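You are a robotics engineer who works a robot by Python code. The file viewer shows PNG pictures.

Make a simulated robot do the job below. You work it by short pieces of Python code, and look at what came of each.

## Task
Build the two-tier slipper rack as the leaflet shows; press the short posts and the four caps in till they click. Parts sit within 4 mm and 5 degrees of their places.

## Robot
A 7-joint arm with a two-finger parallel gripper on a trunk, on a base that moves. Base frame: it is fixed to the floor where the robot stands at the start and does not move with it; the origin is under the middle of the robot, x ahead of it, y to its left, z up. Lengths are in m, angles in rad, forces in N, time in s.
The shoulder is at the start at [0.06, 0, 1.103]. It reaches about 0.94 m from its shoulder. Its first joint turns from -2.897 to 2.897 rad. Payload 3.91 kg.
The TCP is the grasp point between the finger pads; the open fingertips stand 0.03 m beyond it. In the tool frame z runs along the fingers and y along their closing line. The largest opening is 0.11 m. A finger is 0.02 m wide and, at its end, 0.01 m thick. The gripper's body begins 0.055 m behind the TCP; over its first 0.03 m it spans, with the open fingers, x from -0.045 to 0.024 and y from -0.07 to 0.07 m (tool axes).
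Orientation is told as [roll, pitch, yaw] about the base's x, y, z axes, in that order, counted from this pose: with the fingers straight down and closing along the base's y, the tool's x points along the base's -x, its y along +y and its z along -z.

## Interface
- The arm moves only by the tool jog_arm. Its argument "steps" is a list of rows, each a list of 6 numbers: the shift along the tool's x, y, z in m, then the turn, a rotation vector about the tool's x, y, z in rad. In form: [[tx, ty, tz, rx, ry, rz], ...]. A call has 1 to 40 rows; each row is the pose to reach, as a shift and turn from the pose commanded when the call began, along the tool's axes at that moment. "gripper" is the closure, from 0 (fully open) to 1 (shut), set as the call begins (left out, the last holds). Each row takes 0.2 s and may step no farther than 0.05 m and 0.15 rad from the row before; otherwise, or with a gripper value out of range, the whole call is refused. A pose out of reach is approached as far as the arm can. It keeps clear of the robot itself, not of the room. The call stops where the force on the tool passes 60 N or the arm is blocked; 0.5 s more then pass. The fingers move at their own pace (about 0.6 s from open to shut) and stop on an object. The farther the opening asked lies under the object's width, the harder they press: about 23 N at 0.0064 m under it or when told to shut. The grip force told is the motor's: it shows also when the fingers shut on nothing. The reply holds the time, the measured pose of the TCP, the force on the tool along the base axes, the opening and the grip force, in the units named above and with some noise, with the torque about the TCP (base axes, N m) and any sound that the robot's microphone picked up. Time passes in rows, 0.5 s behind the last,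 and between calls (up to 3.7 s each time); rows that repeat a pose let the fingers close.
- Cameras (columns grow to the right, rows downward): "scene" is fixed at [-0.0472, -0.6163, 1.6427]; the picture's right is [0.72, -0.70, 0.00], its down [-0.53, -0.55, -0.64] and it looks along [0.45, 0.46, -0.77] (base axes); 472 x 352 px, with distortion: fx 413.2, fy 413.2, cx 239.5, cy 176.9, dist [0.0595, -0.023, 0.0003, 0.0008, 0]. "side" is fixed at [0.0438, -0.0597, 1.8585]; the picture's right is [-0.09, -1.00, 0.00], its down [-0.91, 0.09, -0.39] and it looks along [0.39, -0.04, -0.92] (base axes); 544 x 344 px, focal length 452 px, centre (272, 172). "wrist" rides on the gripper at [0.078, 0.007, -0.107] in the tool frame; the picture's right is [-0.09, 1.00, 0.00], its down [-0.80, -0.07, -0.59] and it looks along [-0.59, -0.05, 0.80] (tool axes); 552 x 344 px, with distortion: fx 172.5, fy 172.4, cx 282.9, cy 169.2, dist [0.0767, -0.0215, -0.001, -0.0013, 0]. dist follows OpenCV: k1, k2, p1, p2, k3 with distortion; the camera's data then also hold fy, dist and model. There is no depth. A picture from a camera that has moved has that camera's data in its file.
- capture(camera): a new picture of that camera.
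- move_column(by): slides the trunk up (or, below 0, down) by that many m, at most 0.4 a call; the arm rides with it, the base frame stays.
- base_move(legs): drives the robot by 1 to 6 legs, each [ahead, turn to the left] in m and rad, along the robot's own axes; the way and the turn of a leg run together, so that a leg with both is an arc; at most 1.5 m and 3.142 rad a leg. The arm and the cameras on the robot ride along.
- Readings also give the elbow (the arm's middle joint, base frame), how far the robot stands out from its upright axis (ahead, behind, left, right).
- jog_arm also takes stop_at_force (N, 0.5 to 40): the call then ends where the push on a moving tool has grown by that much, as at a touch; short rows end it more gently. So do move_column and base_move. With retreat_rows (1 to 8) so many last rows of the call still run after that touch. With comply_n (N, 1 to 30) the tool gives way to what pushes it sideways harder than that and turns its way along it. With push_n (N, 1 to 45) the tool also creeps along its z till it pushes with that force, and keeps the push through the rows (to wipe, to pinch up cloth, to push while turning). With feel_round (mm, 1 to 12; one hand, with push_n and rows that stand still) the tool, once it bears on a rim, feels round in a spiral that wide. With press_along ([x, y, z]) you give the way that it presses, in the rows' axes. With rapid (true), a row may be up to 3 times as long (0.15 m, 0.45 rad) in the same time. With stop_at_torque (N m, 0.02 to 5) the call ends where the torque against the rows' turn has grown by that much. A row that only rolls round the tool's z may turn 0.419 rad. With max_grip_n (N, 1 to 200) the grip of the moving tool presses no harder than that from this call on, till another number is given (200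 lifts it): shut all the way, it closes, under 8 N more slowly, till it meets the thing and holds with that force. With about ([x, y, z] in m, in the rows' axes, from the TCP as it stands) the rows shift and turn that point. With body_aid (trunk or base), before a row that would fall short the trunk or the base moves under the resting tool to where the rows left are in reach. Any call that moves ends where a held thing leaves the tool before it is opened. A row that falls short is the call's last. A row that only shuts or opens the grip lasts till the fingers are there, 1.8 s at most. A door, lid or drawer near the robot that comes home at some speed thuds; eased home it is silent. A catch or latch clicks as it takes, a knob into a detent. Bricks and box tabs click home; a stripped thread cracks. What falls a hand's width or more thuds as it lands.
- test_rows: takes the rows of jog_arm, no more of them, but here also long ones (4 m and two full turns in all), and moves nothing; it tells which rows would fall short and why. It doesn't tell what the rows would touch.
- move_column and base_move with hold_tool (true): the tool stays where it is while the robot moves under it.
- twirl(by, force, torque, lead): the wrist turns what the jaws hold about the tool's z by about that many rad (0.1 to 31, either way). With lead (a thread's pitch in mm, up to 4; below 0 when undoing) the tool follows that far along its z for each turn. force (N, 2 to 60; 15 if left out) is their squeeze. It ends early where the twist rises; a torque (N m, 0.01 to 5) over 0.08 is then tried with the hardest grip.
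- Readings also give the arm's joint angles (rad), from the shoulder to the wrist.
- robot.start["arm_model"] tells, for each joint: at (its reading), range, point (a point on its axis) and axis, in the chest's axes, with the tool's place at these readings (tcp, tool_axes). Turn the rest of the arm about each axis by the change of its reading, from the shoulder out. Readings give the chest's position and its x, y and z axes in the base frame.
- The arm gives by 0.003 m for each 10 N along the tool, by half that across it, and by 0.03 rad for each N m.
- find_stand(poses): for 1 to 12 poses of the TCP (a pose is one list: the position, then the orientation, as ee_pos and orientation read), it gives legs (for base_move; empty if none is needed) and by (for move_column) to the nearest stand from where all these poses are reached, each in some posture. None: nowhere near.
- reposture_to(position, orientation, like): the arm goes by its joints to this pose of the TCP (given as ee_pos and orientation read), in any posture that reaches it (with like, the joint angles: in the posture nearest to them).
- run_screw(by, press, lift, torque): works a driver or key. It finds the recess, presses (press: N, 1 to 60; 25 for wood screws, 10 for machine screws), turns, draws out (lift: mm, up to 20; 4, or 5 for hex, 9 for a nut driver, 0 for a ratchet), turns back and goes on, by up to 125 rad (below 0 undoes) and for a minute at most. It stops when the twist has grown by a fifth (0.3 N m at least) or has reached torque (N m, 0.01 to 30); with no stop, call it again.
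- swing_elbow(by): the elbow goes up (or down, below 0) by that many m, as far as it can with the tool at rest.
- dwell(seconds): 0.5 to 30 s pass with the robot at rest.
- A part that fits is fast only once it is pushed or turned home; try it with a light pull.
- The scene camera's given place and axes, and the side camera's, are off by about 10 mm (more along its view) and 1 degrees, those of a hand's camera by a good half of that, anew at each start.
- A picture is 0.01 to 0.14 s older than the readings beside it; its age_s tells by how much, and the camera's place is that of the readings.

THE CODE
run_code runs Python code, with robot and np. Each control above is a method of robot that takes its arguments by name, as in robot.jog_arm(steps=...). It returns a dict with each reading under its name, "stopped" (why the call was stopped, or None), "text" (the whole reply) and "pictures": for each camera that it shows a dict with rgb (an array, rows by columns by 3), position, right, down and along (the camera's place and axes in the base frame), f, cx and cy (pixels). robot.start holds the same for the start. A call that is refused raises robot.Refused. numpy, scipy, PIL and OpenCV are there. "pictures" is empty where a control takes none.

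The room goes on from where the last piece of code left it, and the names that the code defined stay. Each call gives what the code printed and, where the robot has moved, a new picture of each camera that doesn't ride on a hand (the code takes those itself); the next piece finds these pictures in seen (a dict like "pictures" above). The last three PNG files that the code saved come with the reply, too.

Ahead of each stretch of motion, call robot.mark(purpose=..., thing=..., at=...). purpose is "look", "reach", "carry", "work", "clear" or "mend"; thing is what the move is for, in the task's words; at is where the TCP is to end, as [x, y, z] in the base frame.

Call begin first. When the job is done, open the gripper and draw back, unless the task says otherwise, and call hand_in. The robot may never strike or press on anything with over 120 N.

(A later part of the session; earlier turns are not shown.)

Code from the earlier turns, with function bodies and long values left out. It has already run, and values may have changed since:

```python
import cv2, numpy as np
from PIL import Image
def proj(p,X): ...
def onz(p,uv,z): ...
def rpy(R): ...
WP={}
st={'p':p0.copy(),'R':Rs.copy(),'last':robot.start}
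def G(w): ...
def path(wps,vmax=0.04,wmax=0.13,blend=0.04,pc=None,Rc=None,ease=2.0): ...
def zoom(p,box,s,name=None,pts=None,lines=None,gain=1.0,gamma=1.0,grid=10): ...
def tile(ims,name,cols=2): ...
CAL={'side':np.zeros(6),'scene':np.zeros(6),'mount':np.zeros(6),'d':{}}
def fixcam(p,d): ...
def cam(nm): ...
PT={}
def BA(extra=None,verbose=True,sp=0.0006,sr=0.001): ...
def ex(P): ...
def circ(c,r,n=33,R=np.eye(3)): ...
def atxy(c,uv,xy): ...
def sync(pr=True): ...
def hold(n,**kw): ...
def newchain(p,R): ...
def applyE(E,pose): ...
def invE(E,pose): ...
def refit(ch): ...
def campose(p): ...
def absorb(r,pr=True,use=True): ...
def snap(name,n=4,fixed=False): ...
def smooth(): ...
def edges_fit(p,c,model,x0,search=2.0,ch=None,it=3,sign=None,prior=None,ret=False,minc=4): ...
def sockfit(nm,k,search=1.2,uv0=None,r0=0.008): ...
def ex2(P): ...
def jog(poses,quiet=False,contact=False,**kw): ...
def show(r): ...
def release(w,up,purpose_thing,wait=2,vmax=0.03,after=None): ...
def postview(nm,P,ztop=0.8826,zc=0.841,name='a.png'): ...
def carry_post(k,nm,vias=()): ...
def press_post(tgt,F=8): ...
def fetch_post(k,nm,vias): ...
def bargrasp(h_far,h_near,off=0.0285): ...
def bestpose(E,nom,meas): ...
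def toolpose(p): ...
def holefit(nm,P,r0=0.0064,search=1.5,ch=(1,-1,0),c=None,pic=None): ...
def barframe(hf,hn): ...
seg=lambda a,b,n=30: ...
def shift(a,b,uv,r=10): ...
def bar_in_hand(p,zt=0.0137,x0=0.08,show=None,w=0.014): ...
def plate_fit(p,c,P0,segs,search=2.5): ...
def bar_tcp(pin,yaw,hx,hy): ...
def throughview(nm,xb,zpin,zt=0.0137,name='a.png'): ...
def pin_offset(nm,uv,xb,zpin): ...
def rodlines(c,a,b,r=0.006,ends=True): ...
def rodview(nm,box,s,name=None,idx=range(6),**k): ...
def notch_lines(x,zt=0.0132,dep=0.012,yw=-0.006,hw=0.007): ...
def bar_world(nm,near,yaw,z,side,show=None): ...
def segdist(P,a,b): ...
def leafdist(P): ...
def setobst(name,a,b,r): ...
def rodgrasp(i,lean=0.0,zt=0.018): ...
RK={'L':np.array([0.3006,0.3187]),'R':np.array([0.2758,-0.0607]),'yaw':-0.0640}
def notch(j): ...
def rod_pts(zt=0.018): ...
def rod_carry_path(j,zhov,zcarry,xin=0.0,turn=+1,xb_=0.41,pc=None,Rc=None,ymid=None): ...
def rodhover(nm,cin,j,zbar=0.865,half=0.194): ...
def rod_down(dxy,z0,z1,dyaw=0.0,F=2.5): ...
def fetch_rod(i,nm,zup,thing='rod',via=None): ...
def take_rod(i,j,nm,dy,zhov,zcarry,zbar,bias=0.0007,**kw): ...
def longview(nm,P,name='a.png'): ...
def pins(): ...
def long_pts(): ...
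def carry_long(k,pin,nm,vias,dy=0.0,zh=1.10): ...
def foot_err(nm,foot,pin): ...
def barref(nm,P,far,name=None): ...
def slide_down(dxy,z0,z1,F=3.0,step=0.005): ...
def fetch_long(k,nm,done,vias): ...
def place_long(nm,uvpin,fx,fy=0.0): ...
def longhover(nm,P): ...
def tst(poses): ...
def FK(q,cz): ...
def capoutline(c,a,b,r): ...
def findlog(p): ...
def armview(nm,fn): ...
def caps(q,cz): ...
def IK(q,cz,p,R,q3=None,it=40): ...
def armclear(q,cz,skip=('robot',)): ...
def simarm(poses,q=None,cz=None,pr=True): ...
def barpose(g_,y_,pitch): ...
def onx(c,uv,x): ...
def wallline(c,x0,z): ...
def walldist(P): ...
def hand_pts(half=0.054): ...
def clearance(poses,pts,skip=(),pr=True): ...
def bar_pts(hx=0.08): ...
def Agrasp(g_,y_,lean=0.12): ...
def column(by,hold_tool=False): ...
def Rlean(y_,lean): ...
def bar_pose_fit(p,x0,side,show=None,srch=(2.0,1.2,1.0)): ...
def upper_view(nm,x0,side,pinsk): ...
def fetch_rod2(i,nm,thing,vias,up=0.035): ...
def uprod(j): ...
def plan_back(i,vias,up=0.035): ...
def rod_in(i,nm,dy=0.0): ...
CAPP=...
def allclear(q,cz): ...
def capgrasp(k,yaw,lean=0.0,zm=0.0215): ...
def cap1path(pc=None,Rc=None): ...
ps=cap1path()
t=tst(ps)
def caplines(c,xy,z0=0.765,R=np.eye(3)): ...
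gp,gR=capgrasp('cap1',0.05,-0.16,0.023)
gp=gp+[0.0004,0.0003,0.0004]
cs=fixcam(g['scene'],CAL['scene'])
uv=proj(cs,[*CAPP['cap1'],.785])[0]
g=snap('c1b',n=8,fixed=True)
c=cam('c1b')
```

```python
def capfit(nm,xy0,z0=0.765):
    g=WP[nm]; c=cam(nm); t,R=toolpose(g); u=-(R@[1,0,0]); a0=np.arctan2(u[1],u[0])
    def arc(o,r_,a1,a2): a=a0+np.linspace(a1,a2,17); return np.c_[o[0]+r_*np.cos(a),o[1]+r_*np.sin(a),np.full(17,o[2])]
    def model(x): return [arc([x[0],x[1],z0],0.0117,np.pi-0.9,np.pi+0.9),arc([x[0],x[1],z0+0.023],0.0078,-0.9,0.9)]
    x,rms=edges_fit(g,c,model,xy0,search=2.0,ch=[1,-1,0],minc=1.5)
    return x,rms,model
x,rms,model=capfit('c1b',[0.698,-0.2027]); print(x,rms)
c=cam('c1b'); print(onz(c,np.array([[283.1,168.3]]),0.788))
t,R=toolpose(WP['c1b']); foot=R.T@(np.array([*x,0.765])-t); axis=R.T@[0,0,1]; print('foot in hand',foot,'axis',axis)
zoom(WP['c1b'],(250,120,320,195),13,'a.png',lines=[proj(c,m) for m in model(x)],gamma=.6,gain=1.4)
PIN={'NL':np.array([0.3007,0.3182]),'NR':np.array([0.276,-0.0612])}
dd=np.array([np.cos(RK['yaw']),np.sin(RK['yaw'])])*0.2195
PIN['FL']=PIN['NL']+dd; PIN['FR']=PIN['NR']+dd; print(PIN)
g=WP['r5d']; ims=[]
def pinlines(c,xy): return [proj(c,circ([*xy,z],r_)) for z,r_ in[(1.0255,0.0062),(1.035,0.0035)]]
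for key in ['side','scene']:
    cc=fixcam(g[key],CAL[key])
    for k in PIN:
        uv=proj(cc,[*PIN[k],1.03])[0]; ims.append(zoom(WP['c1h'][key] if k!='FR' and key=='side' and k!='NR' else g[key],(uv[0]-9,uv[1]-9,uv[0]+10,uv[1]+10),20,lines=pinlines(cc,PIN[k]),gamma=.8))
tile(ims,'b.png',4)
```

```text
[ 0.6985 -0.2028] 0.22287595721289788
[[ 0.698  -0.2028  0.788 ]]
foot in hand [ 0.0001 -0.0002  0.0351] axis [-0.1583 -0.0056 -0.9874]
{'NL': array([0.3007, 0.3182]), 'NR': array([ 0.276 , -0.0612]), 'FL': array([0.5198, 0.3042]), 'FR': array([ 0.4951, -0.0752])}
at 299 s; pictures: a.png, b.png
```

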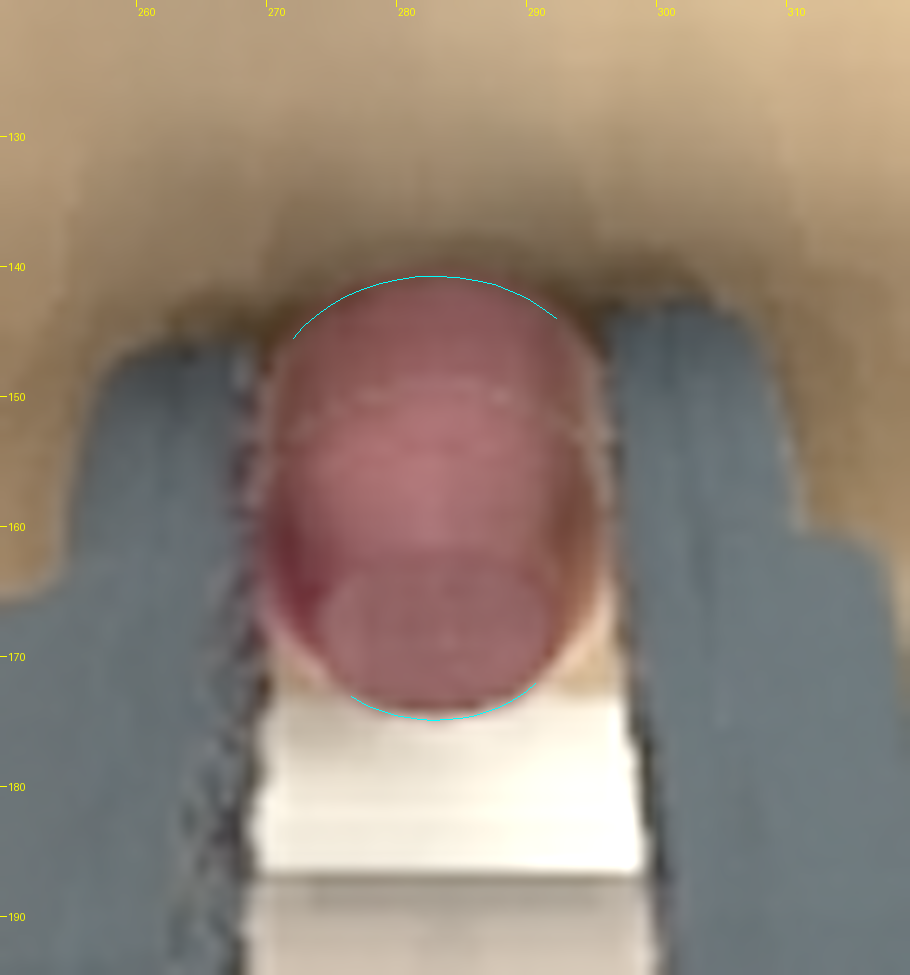

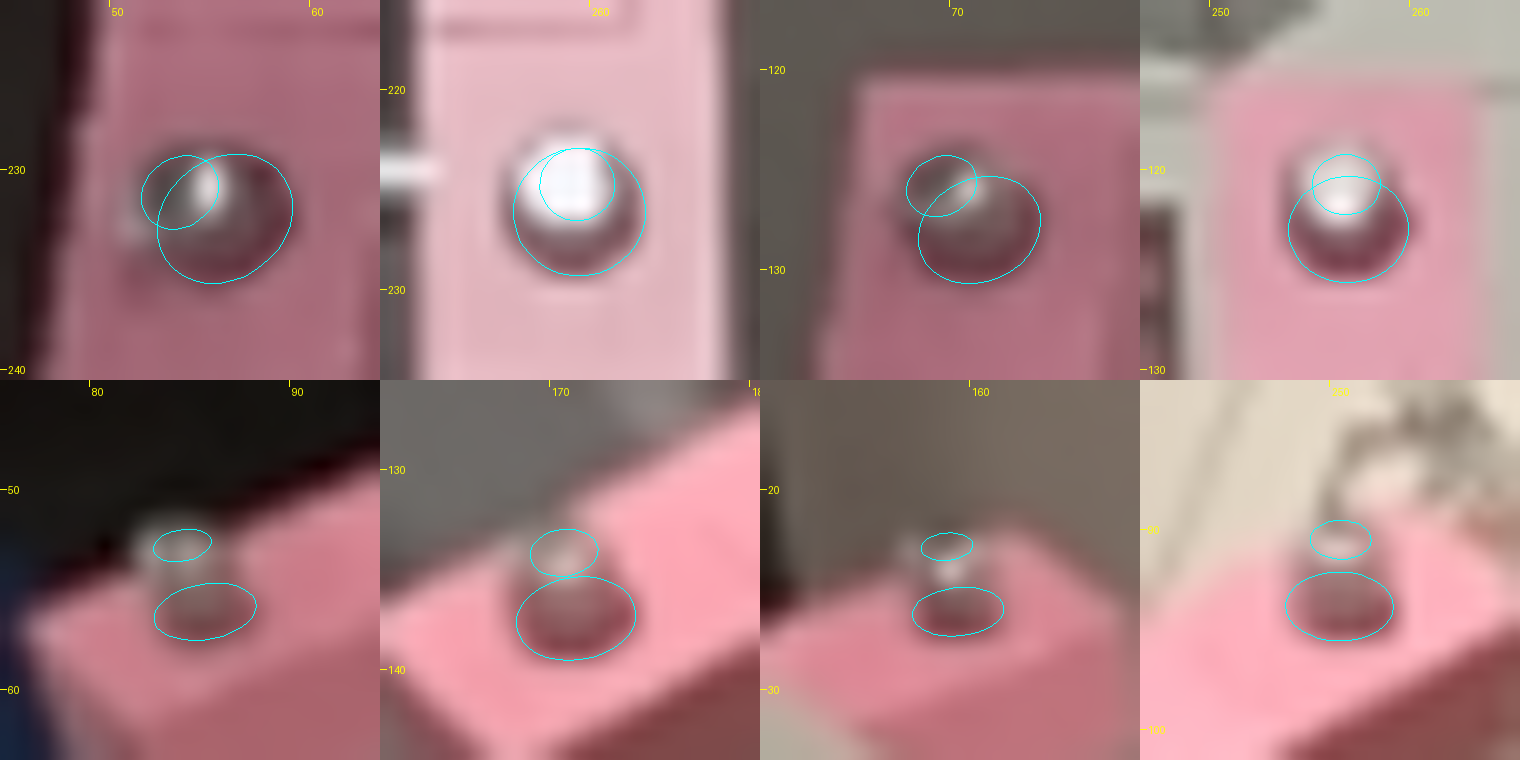

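```python
def tcp_for(pin,zfoot,foot,R): return np.array([*PIN[pin],zfoot])-R@foot
foot=np.array([0.0003,-0.0001,0.035]); Rf=st['R'].copy()
H=tcp_for('FR',1.063,foot,Rf); p=st['p'].copy(); print(H)
ps=path([(p+[-0.003,-0.002,0.05],None),([0.66,-0.212,0.94],None),([0.53,-0.185,1.108],None),(H+[0,0,0.006],None),(H,None)],vmax=0.038,blend=[0.02,0.04,0.05,0.004],ease=3)
simarm(ps); o=clearance(ps[:-4],np.r_[hand_pts(0.056),[foot]]); t=tst(ps); print(t); print(np.array([q_ for q_,R in ps]).round(3))
assert 'every' in t and min(v[0] for v in o.values())>0.02
robot.mark(purpose='carry',thing='cap',at=list(tcp_for('FR',1.0255,foot,Rf)))
r=jog(ps); g=snap('c1c',n=8,fixed=True)
def caphover(nm,pin,foot,axis):
    g=WP[nm]; c=cam(nm); t,R=toolpose(g); f=t+R@foot; ax=R@axis; print('foot',f,'off pin mm',((f[:2]-PIN[pin])*1e3).round(1),'axis',ax.round(4))
    e1=np.cross([0,1,0],ax); e1/=np.linalg.norm(e1); Rc=np.c_[e1,np.cross(ax,e1),ax]
    cl=lambda c_:[proj(c_,circ(f+ax*h,r_,R=Rc)) for h,r_ in[(0,0.0117),(0.023,0.0078)]]
    d=np.array([np.cos(RK['yaw']),np.sin(RK['yaw']),0]); n=np.array([-d[1],d[0],0]); o=np.array([*PIN[pin],1.0255])
    bl=lambda c_:[proj(c_,[o+d*a+n*s*.014 for a in np.linspace(-.03,.03,7)]) for s in(-1,1)]
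    ims=[zoom(g,(250,105,320,185),10,lines=cl(c)+pinlines(c,PIN[pin])+bl(c),gamma=.7),zoom(g,(250,105,320,185),10,gamma=.7)]
    tile(ims,'a.png'); ims=[]
    for key in['side','scene']:
        cc=fixcam(g[key],CAL[key]); uv=proj(cc,(f+o)/2+[0,0,0.01])[0]
        ims.append(zoom(g[key],(uv[0]-20,uv[1]-22,uv[0]+20,uv[1]+22),16,lines=cl(cc)+pinlines(cc,PIN[pin]),gamma=.7))
    tile(ims,'b.png')
caphover('c1c','FR',foot,axis)
```

```text
[ 0.4898 -0.0754  1.0976]
arm (0.037, 'wrist', 'leaflet', 0) ik err 0.0 q end [ 0.06  0.2  -0.15  2.07  0.1   0.72 -0.32] elbow [ 0.172 -0.012  1.496]
clearance 12 {'leaflet': (0.032, 3), 'wall': (0.035, 0)}
every row is in reach
[[ 0.693 -0.202  0.806]
 [ 0.691 -0.203  0.824]
 [ 0.688 -0.204  0.854]
 [ 0.677 -0.207  0.888]
 [ 0.665 -0.21   0.921]
 [ 0.648 -0.209  0.953]
 [ 0.627 -0.205  0.982]
 [ 0.606 -0.201  1.01 ]
 [ 0.584 -0.196  1.038]
 [ 0.562 -0.192  1.067]
 [ 0.54  -0.181  1.092]
 [ 0.52  -0.155  1.105]
 [ 0.507 -0.121  1.105]
 [ 0.496 -0.093  1.104]
 [ 0.49  -0.076  1.103]
 [ 0.49  -0.075  1.098]]
t 303.1 pos [0.489, -0.0759, 1.0965] ori [-0.001, -0.159, 0.051] F [-0.2, -0.2, 0.1] T [0.02, -0.04, 0.02] w 0.0231 g 23.8
   q [0.054, 0.206, -0.154, 2.072, 0.106, 0.717, -0.326] elbow [0.1754, -0.0138, 1.4966] chest z 1.1329 []
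   est [ 0.4898 -0.0755  1.0975] [-0.0005 -0.1592  0.0501] ee- [-0.8 -0.5 -1.1] cam- [ 0.1 -0.7 -0.1] rot [-0.1  1.6  0.3]
foot [ 0.4947 -0.0756  1.0626] off pin mm [-0.3 -0.4] axis [ 0.0012 -0.0052  1.    ]
at 303 s; pictures: scene, side, a.png, b.png
```

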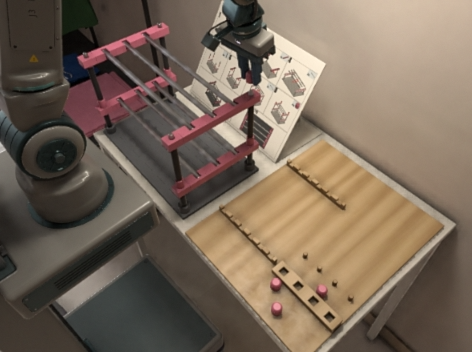

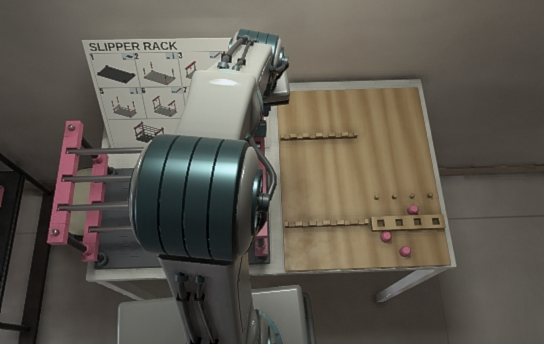

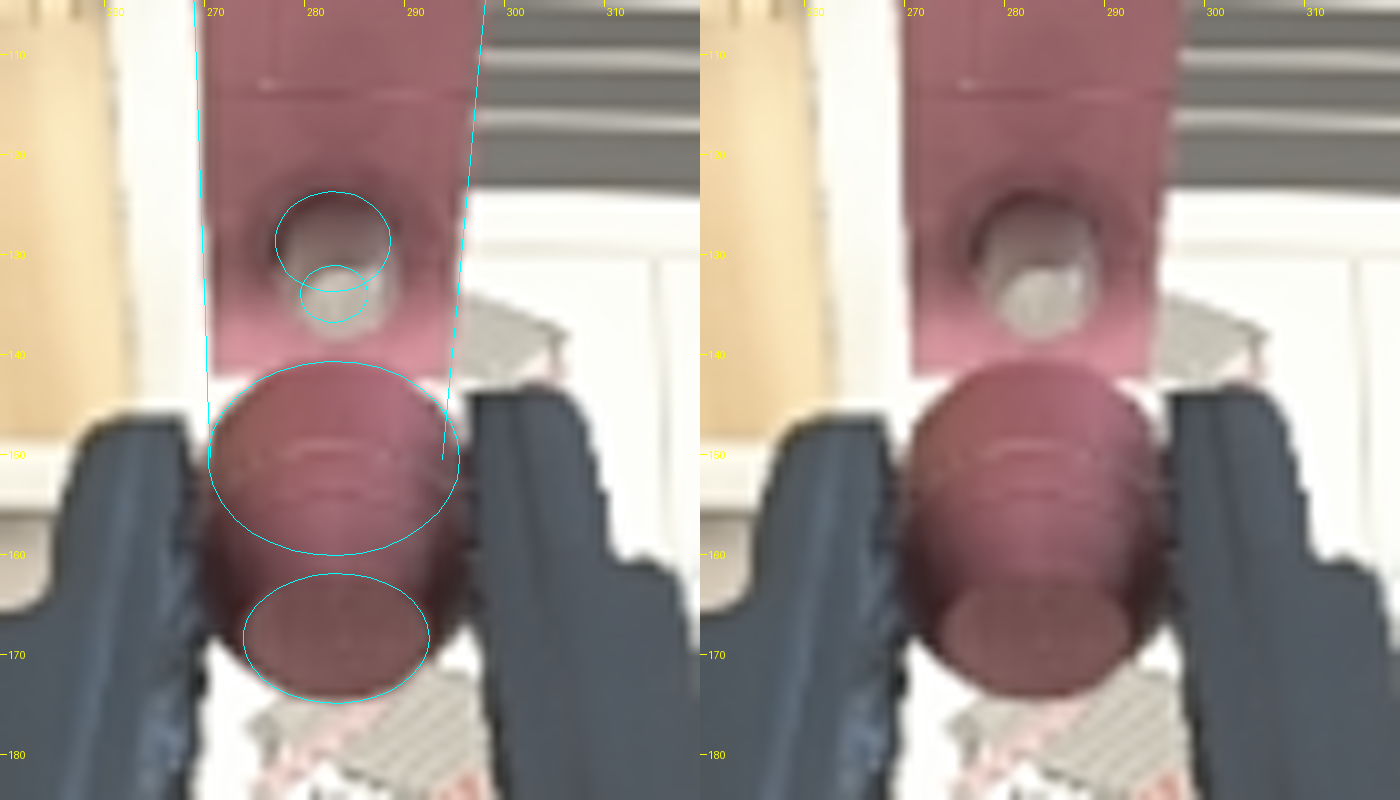

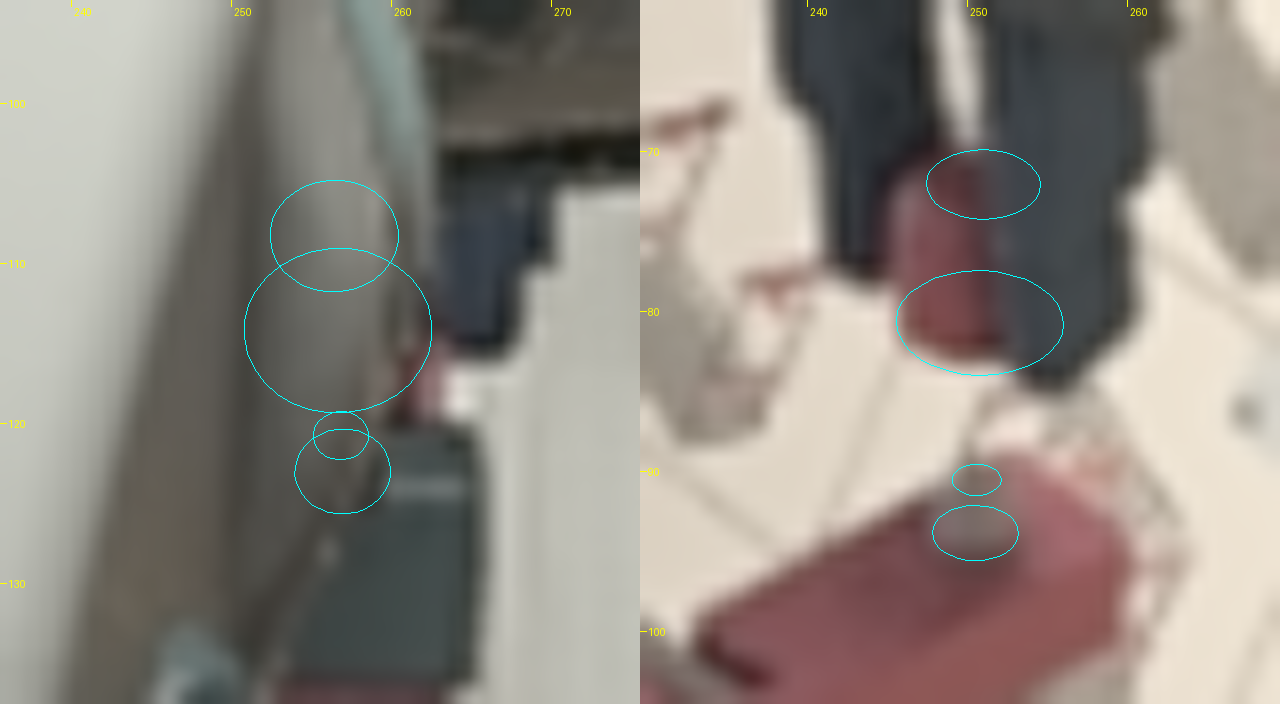

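```python
T=tcp_for('FR',1.0255,foot,Rf); z0=st['p'][2]
T2=st['p'][:2]+[0.0013,0.0009]
zs=[z0-0.005*i for i in range(1,6)]+list(np.arange(z0-0.028,T[2]-0.002,-0.002)); print(np.round(zs,4),T)
r=jog([(np.array([*T2,z]),Rf) for z in zs],stop_at_force=4)
print(r['text'])
g=snap('c1d',n=8,fixed=True); caphover('c1d','FR',foot,axis)
```

```text
[1.0925 1.0875 1.0825 1.0775 1.0725 1.0695 1.0675 1.0655 1.0635 1.0615 1.0595] [ 0.4898 -0.0754  1.0601]
t 305.8 pos [0.4912, -0.0734, 1.0595] ori [-0.003, -0.159, 0.051] F [0.4, -0.4, 0.2] T [-0.04, -0.04, -0.02] w 0.0231 g 22.7
   q [0.063, 0.271, -0.141, 2.112, 0.129, 0.611, -0.346] elbow [0.1972, -0.013, 1.4904] chest z 1.1329 ['heard: snap']
   est [ 0.4914 -0.0745  1.0593] [-0.0009 -0.159   0.0499] ee- [0.1 1.2 0. ] cam- [ 1.6 -0.2 -0. ] rot [-1.7  1.3 -0.7]
time_s: 305.8
ee_pos: [0.4912, -0.0734, 1.0595]
orientation: [-0.003, -0.159, 0.051]
wrist_force: [0.4, -0.4, 0.2]
wrist_torque: [-0.04, -0.04, -0.02]
width: 0.0231
grip_force: 22.7
joint angles: [0.063, 0.271, -0.141, 2.112, 0.129, 0.611, -0.346]
elbow: [0.1972, -0.013, 1.4904]
joints allow a turn about the tool's z of: [4.189, -3.84]
trunk travel left (down, up): [-0.577, 0.033]
robot x, y, heading: [0.0024, -0.0001, 0.005]
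stands out: [0.527, 0.25, 0.258, 0.258]
chest position: [-0.0001, -0.0, 1.1329]
chest axes: [[1.0, 0.0, -0.0001], [0.0, 1.0, 0.0], [0.0001, 0.0, 1.0]]
heard: snap
foot [ 0.4968 -0.0743  1.0247] off pin mm [1.8 0.9] axis [ 0.001  -0.0035  1.    ]
at 306 s; pictures: scene, side, a.png, b.png
```

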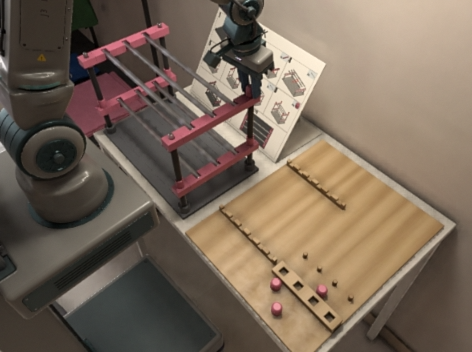

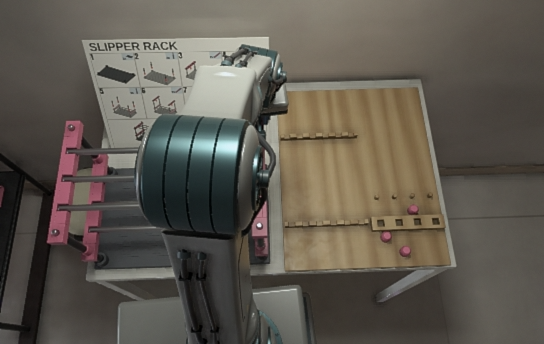

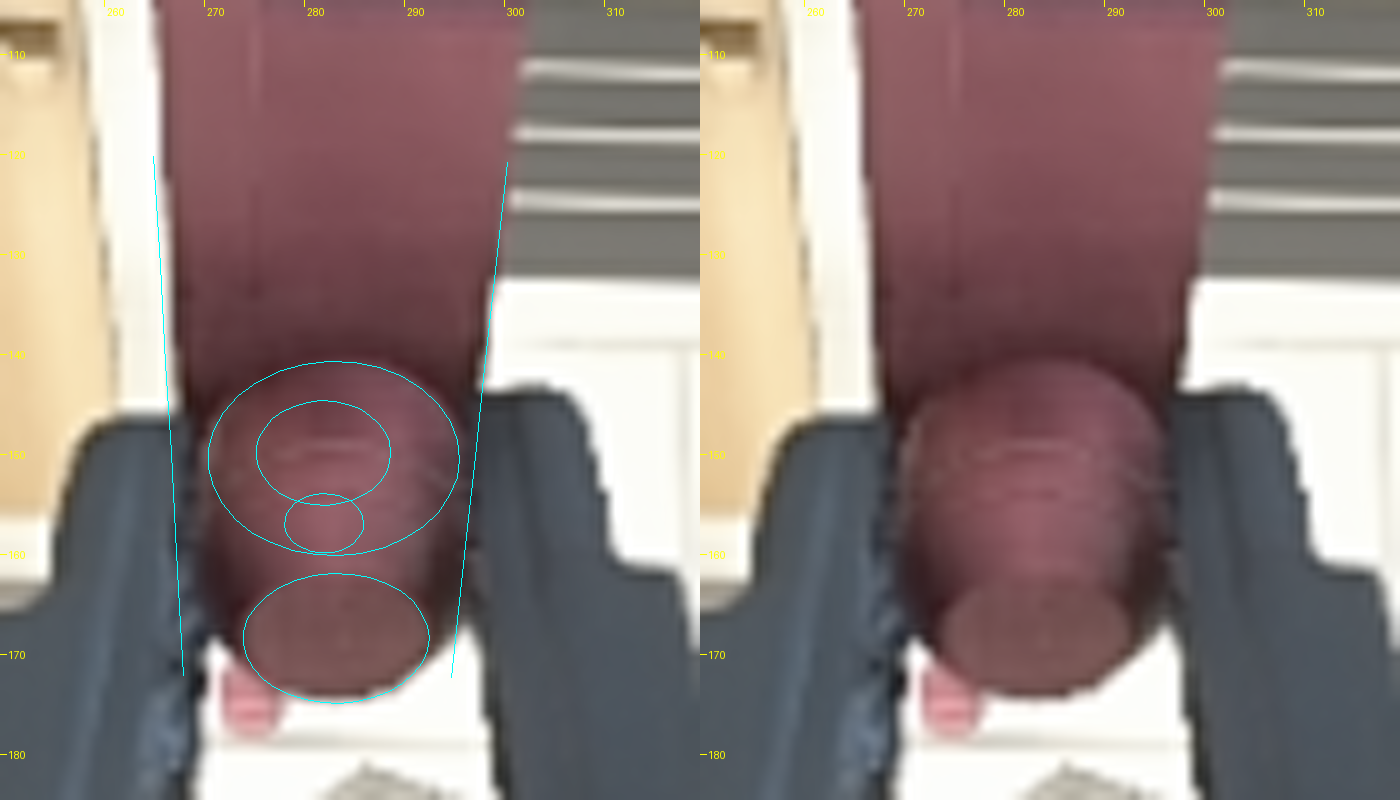

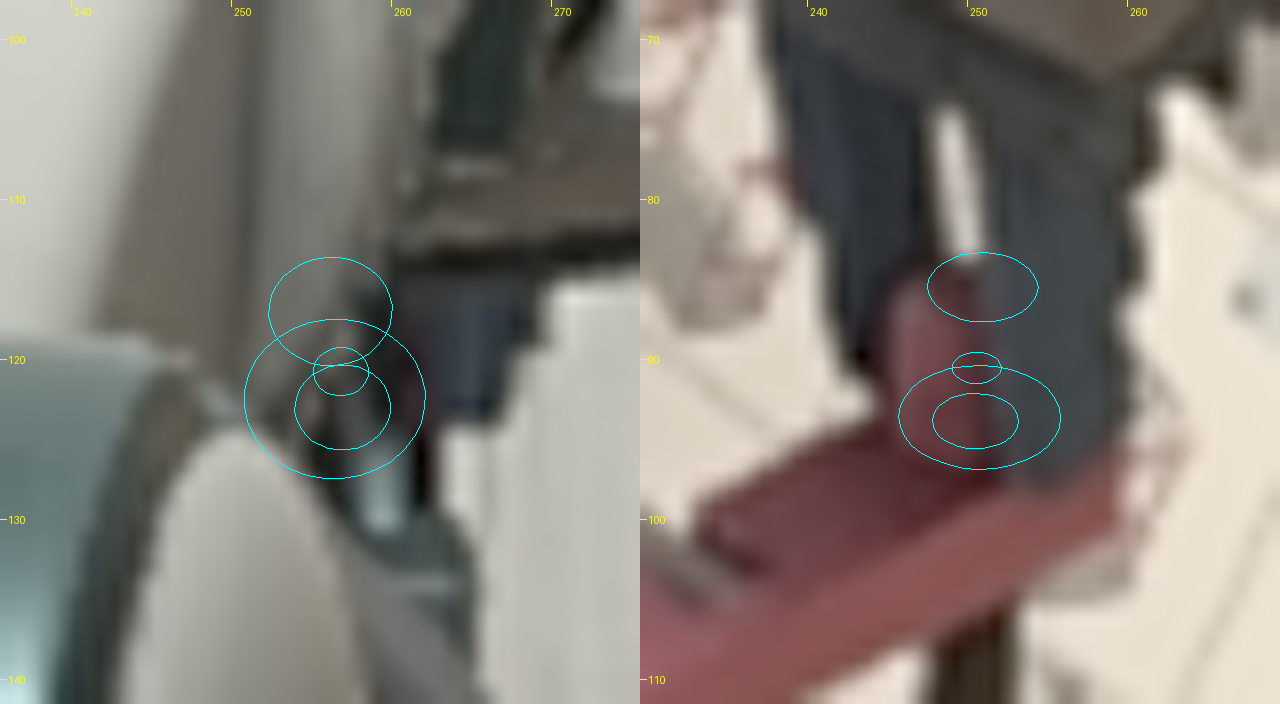

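```python
p=st['p'].copy(); robot.mark(purpose='work',thing='cap',at=list(p-[0,0,0.002]))
r=jog([(p-[0,0,z],Rf) for z in(0.001,0.002,0.003,0.004)],stop_at_force=7)
g=snap('c1e',n=8,fixed=True); caphover('c1e','FR',foot,axis)
```

```text
t 307.2 pos [0.4913, -0.0734, 1.0595] ori [-0.003, -0.159, 0.051] F [-0.1, 0.1, 1.1] T [-0.05, -0.05, 0.02] w 0.0231 g 22.9
   q [0.063, 0.272, -0.141, 2.11, 0.129, 0.613, -0.346] elbow [0.1979, -0.0156, 1.4875] chest z 1.1329 ["stopped in row 4: the force on the tool changed by as much as was asked; the commanded pose now lies on the row's line, as far along as the tool got"]
   est [ 0.4914 -0.0745  1.0594] [-0.0003 -0.1596  0.0501] ee- [-0.1  1.1  0.1] cam- [ 1.4 -0.3 -0.1] rot [-1.8  1.7 -0.7]
foot [ 0.4968 -0.0744  1.0248] off pin mm [1.7 0.8] axis [ 0.0013 -0.0035  1.    ]
at 307 s; pictures: scene, side, a.png, b.png
```

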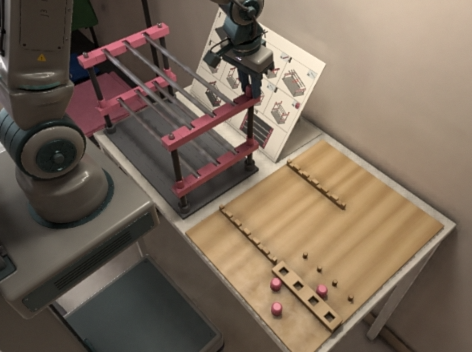

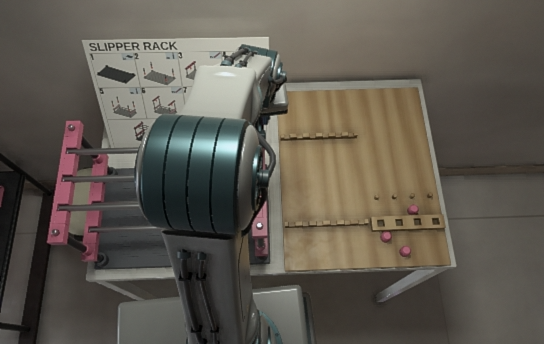

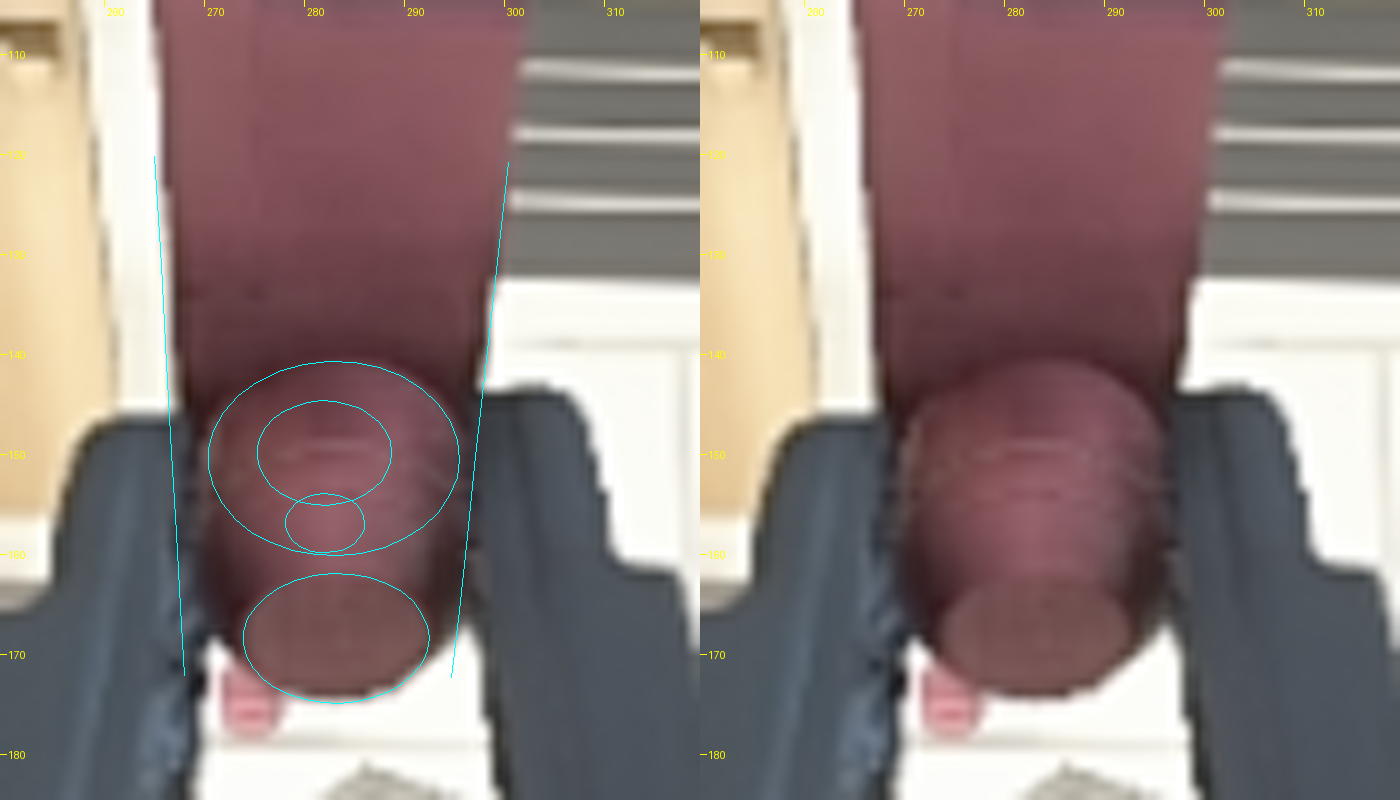

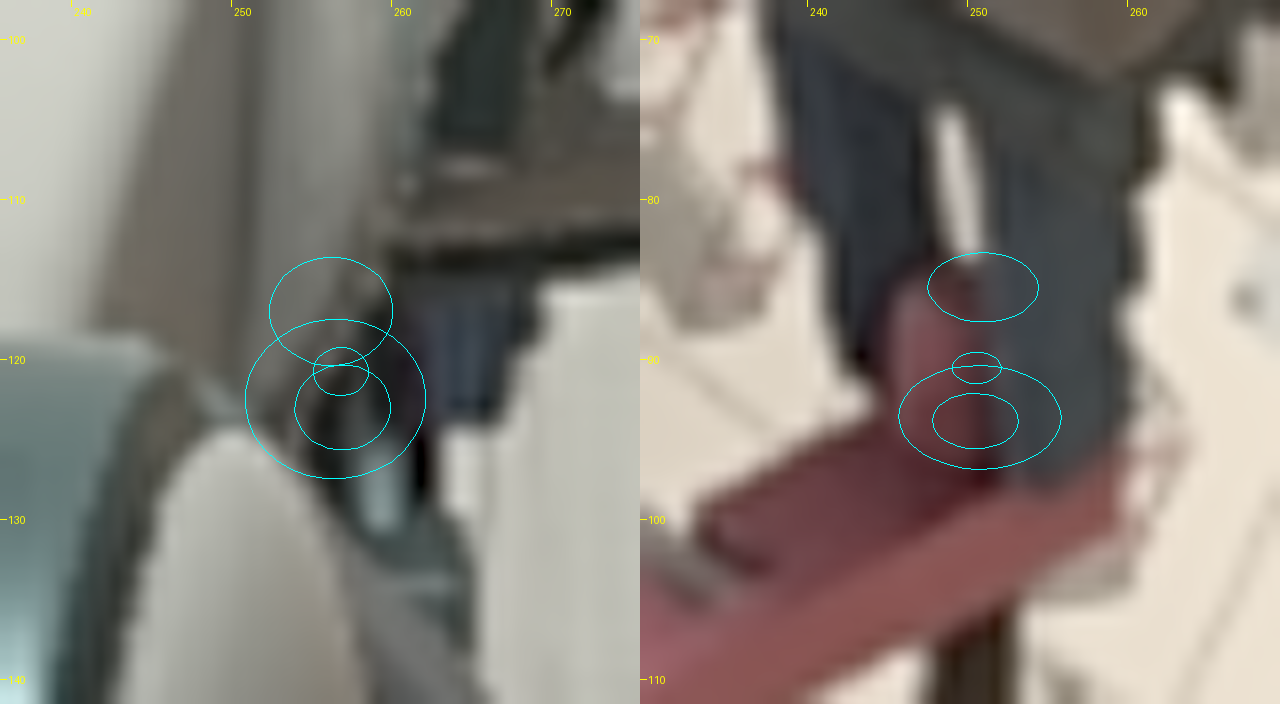

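```python
p=st['p'].copy(); robot.mark(purpose='work',thing='cap',at=list(p+[0,0,0.0017]))
r=jog([(p+[0,0,0.0017],Rf)]*4,contact=True)
g=snap('c1f',n=8,fixed=True)
def diffim(a,b,box,s,gain=6):
    d=dict(a); d['f32']=np.clip(128+gain*(b['f32']/b['f32'].mean()-a['f32']/a['f32'].mean())*a['f32'].mean(),0,255); return zoom(d,box,s)
a,b=WP['c1e'],WP['c1f']
tile([zoom(a,(230,20,340,190),5,gamma=.7),zoom(b,(230,20,340,190),5,gamma=.7),diffim(a,b,(230,20,340,190),5,3)],'a.png',3)
tile([zoom(a['scene'],(150,70,275,190),5,gamma=.7),zoom(b['scene'],(150,70,275,190),5,gamma=.7),diffim(a['scene'],b['scene'],(150,70,275,190),5,3)],'b.png',3)
```

```text
t 308.0 pos [0.4916, -0.0737, 1.0598] ori [-0.003, -0.159, 0.051] F [0.7, -0.1, -2.0] T [-0.04, -0.05, -0.01] w 0.0231 g 23.0
   q [0.061, 0.269, -0.141, 2.112, 0.127, 0.613, -0.342] elbow [0.1974, -0.0134, 1.4888] chest z 1.1329 ['mean force: [0.23, -0.26, -1.7]']
   est [ 0.4914 -0.0745  1.0611] [-0.0003 -0.1596  0.0501] ee- [ 0.2  0.8 -1.3] cam- [ 0.6 -1.5  0.3] rot [-2.7  0.6 -1. ]
at 308 s; pictures: scene, side, a.png, b.png
```

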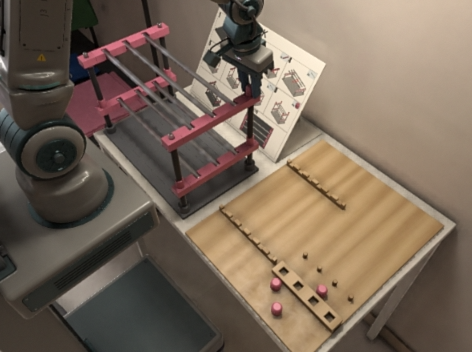

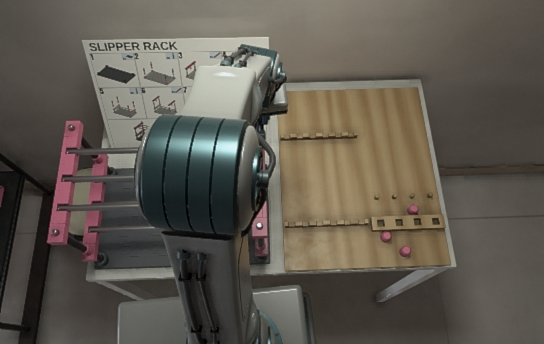

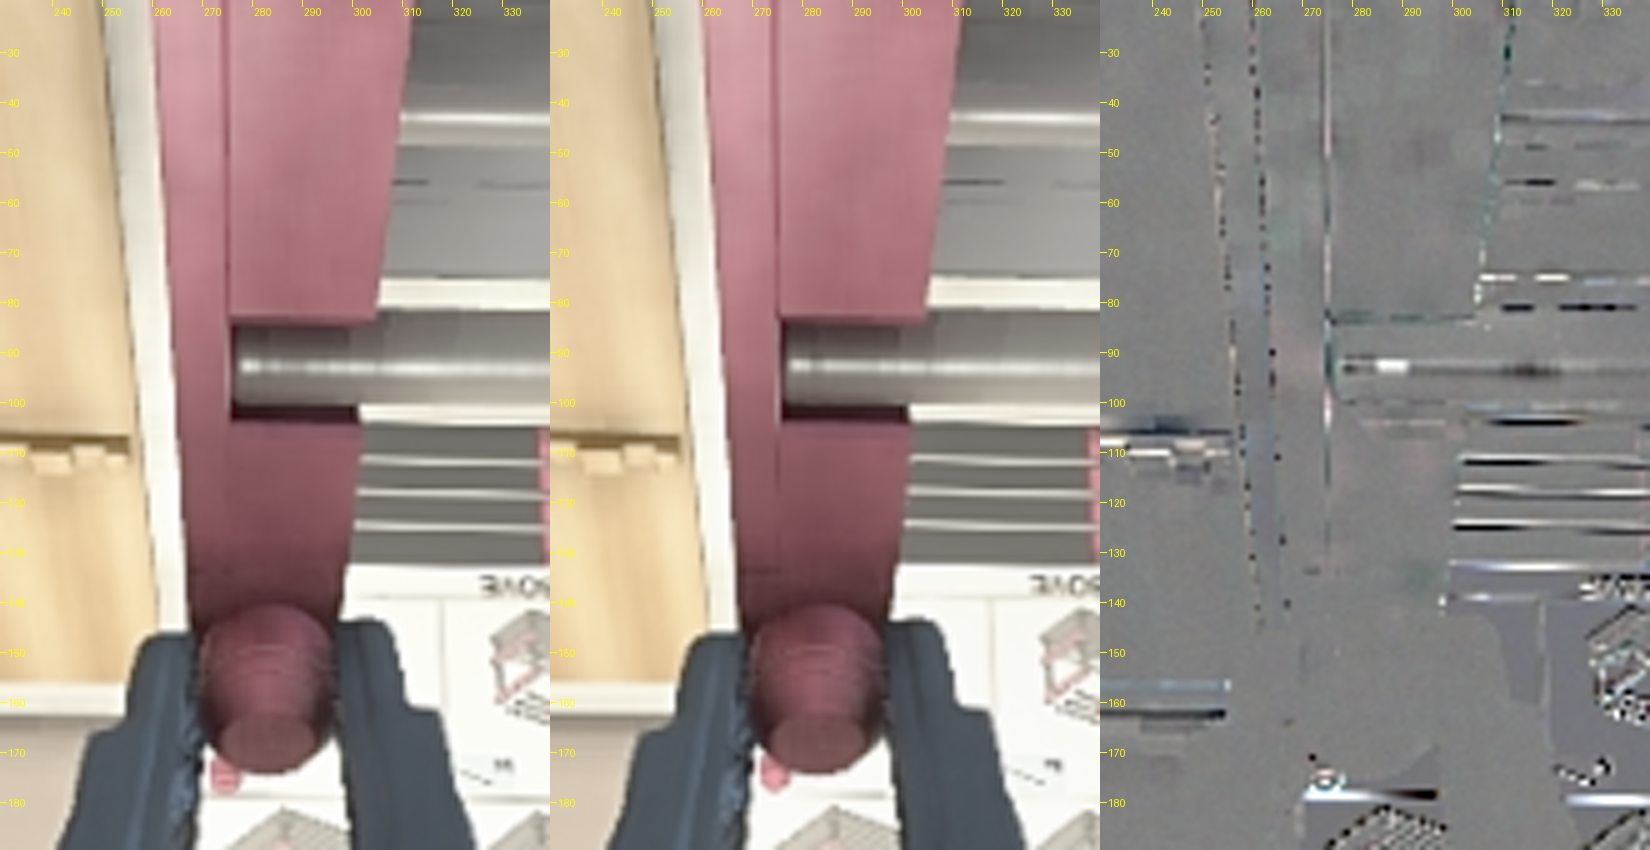

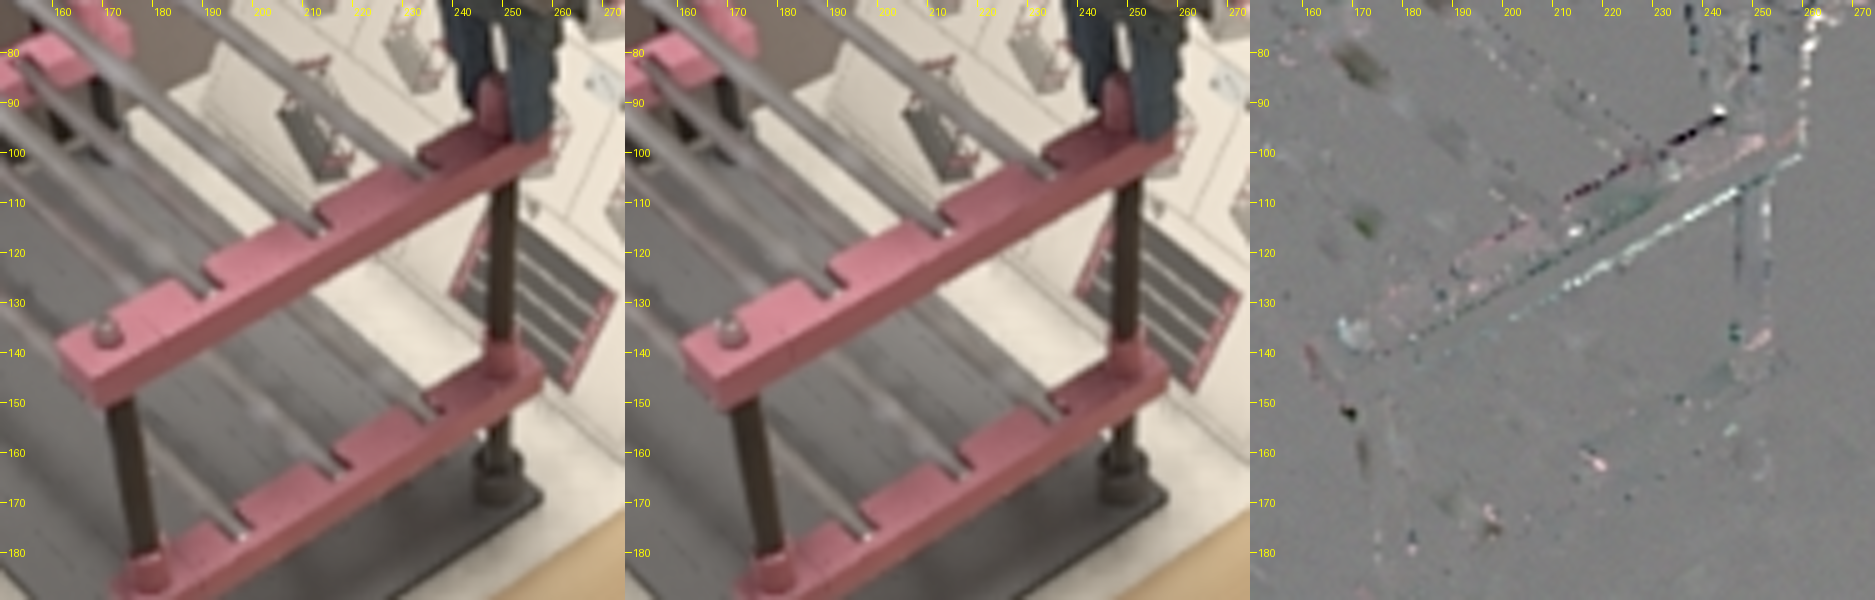

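```python
g=WP['g3']; c=cam('g3')
zoom(g,(170,20,420,215),5,'a.png',gamma=.8)
g=WP['r5h']; c=cam('r5h')
print(onz(c,np.array([[0,20.5],[30,12.5],[60,7],[100,1.0]]),0.776).round(4))
print(onz(c,np.array([[0,25],[30,16.5],[60,11],[100,5.5],[125,2.5]]),0.765).round(4))
zoom(g,(0,0,140,70),9,'b.png',gamma=.8)
print({k:np.round(v,4) for k,v in PT.items() if 'cap' not in k and v[1]<-0.33 and v[2]<0.8})
```

```text
[[ 0.3305 -0.4983  0.776 ]
 [ 0.3327 -0.471   0.776 ]
 [ 0.3343 -0.4477  0.776 ]
 [ 0.336  -0.4192  0.776 ]]
[[ 0.3305 -0.514   0.765 ]
 [ 0.3322 -0.4843  0.765 ]
 [ 0.3339 -0.4593  0.765 ]
 [ 0.3359 -0.4288  0.765 ]
 [ 0.337  -0.4105  0.765 ]]
{'A2': array([ 0.6918, -0.4653,  0.7852]), 'B1': array([ 0.6535, -0.3614,  0.7852]), 'B2': array([ 0.4343, -0.3818,  0.7853]), 'C1': array([ 0.6491, -0.4719,  0.7852]), 'C2': array([ 0.4295, -0.4578,  0.7851]), 'D1': array([ 0.6812, -0.4845,  0.7855]), 'D2': array([ 0.4609, -0.4779,  0.7855]), 'boardNR': array([ 0.2103, -0.5074,  0.7665]), 'stFL': array([ 0.3439, -0.336 ,  0.7785]), 'stNL': array([ 0.3114, -0.3341,  0.7738]), 'tabFR': array([ 0.7381, -0.5579,  0.758 ])}
at 308 s; pictures: a.png, b.png
```

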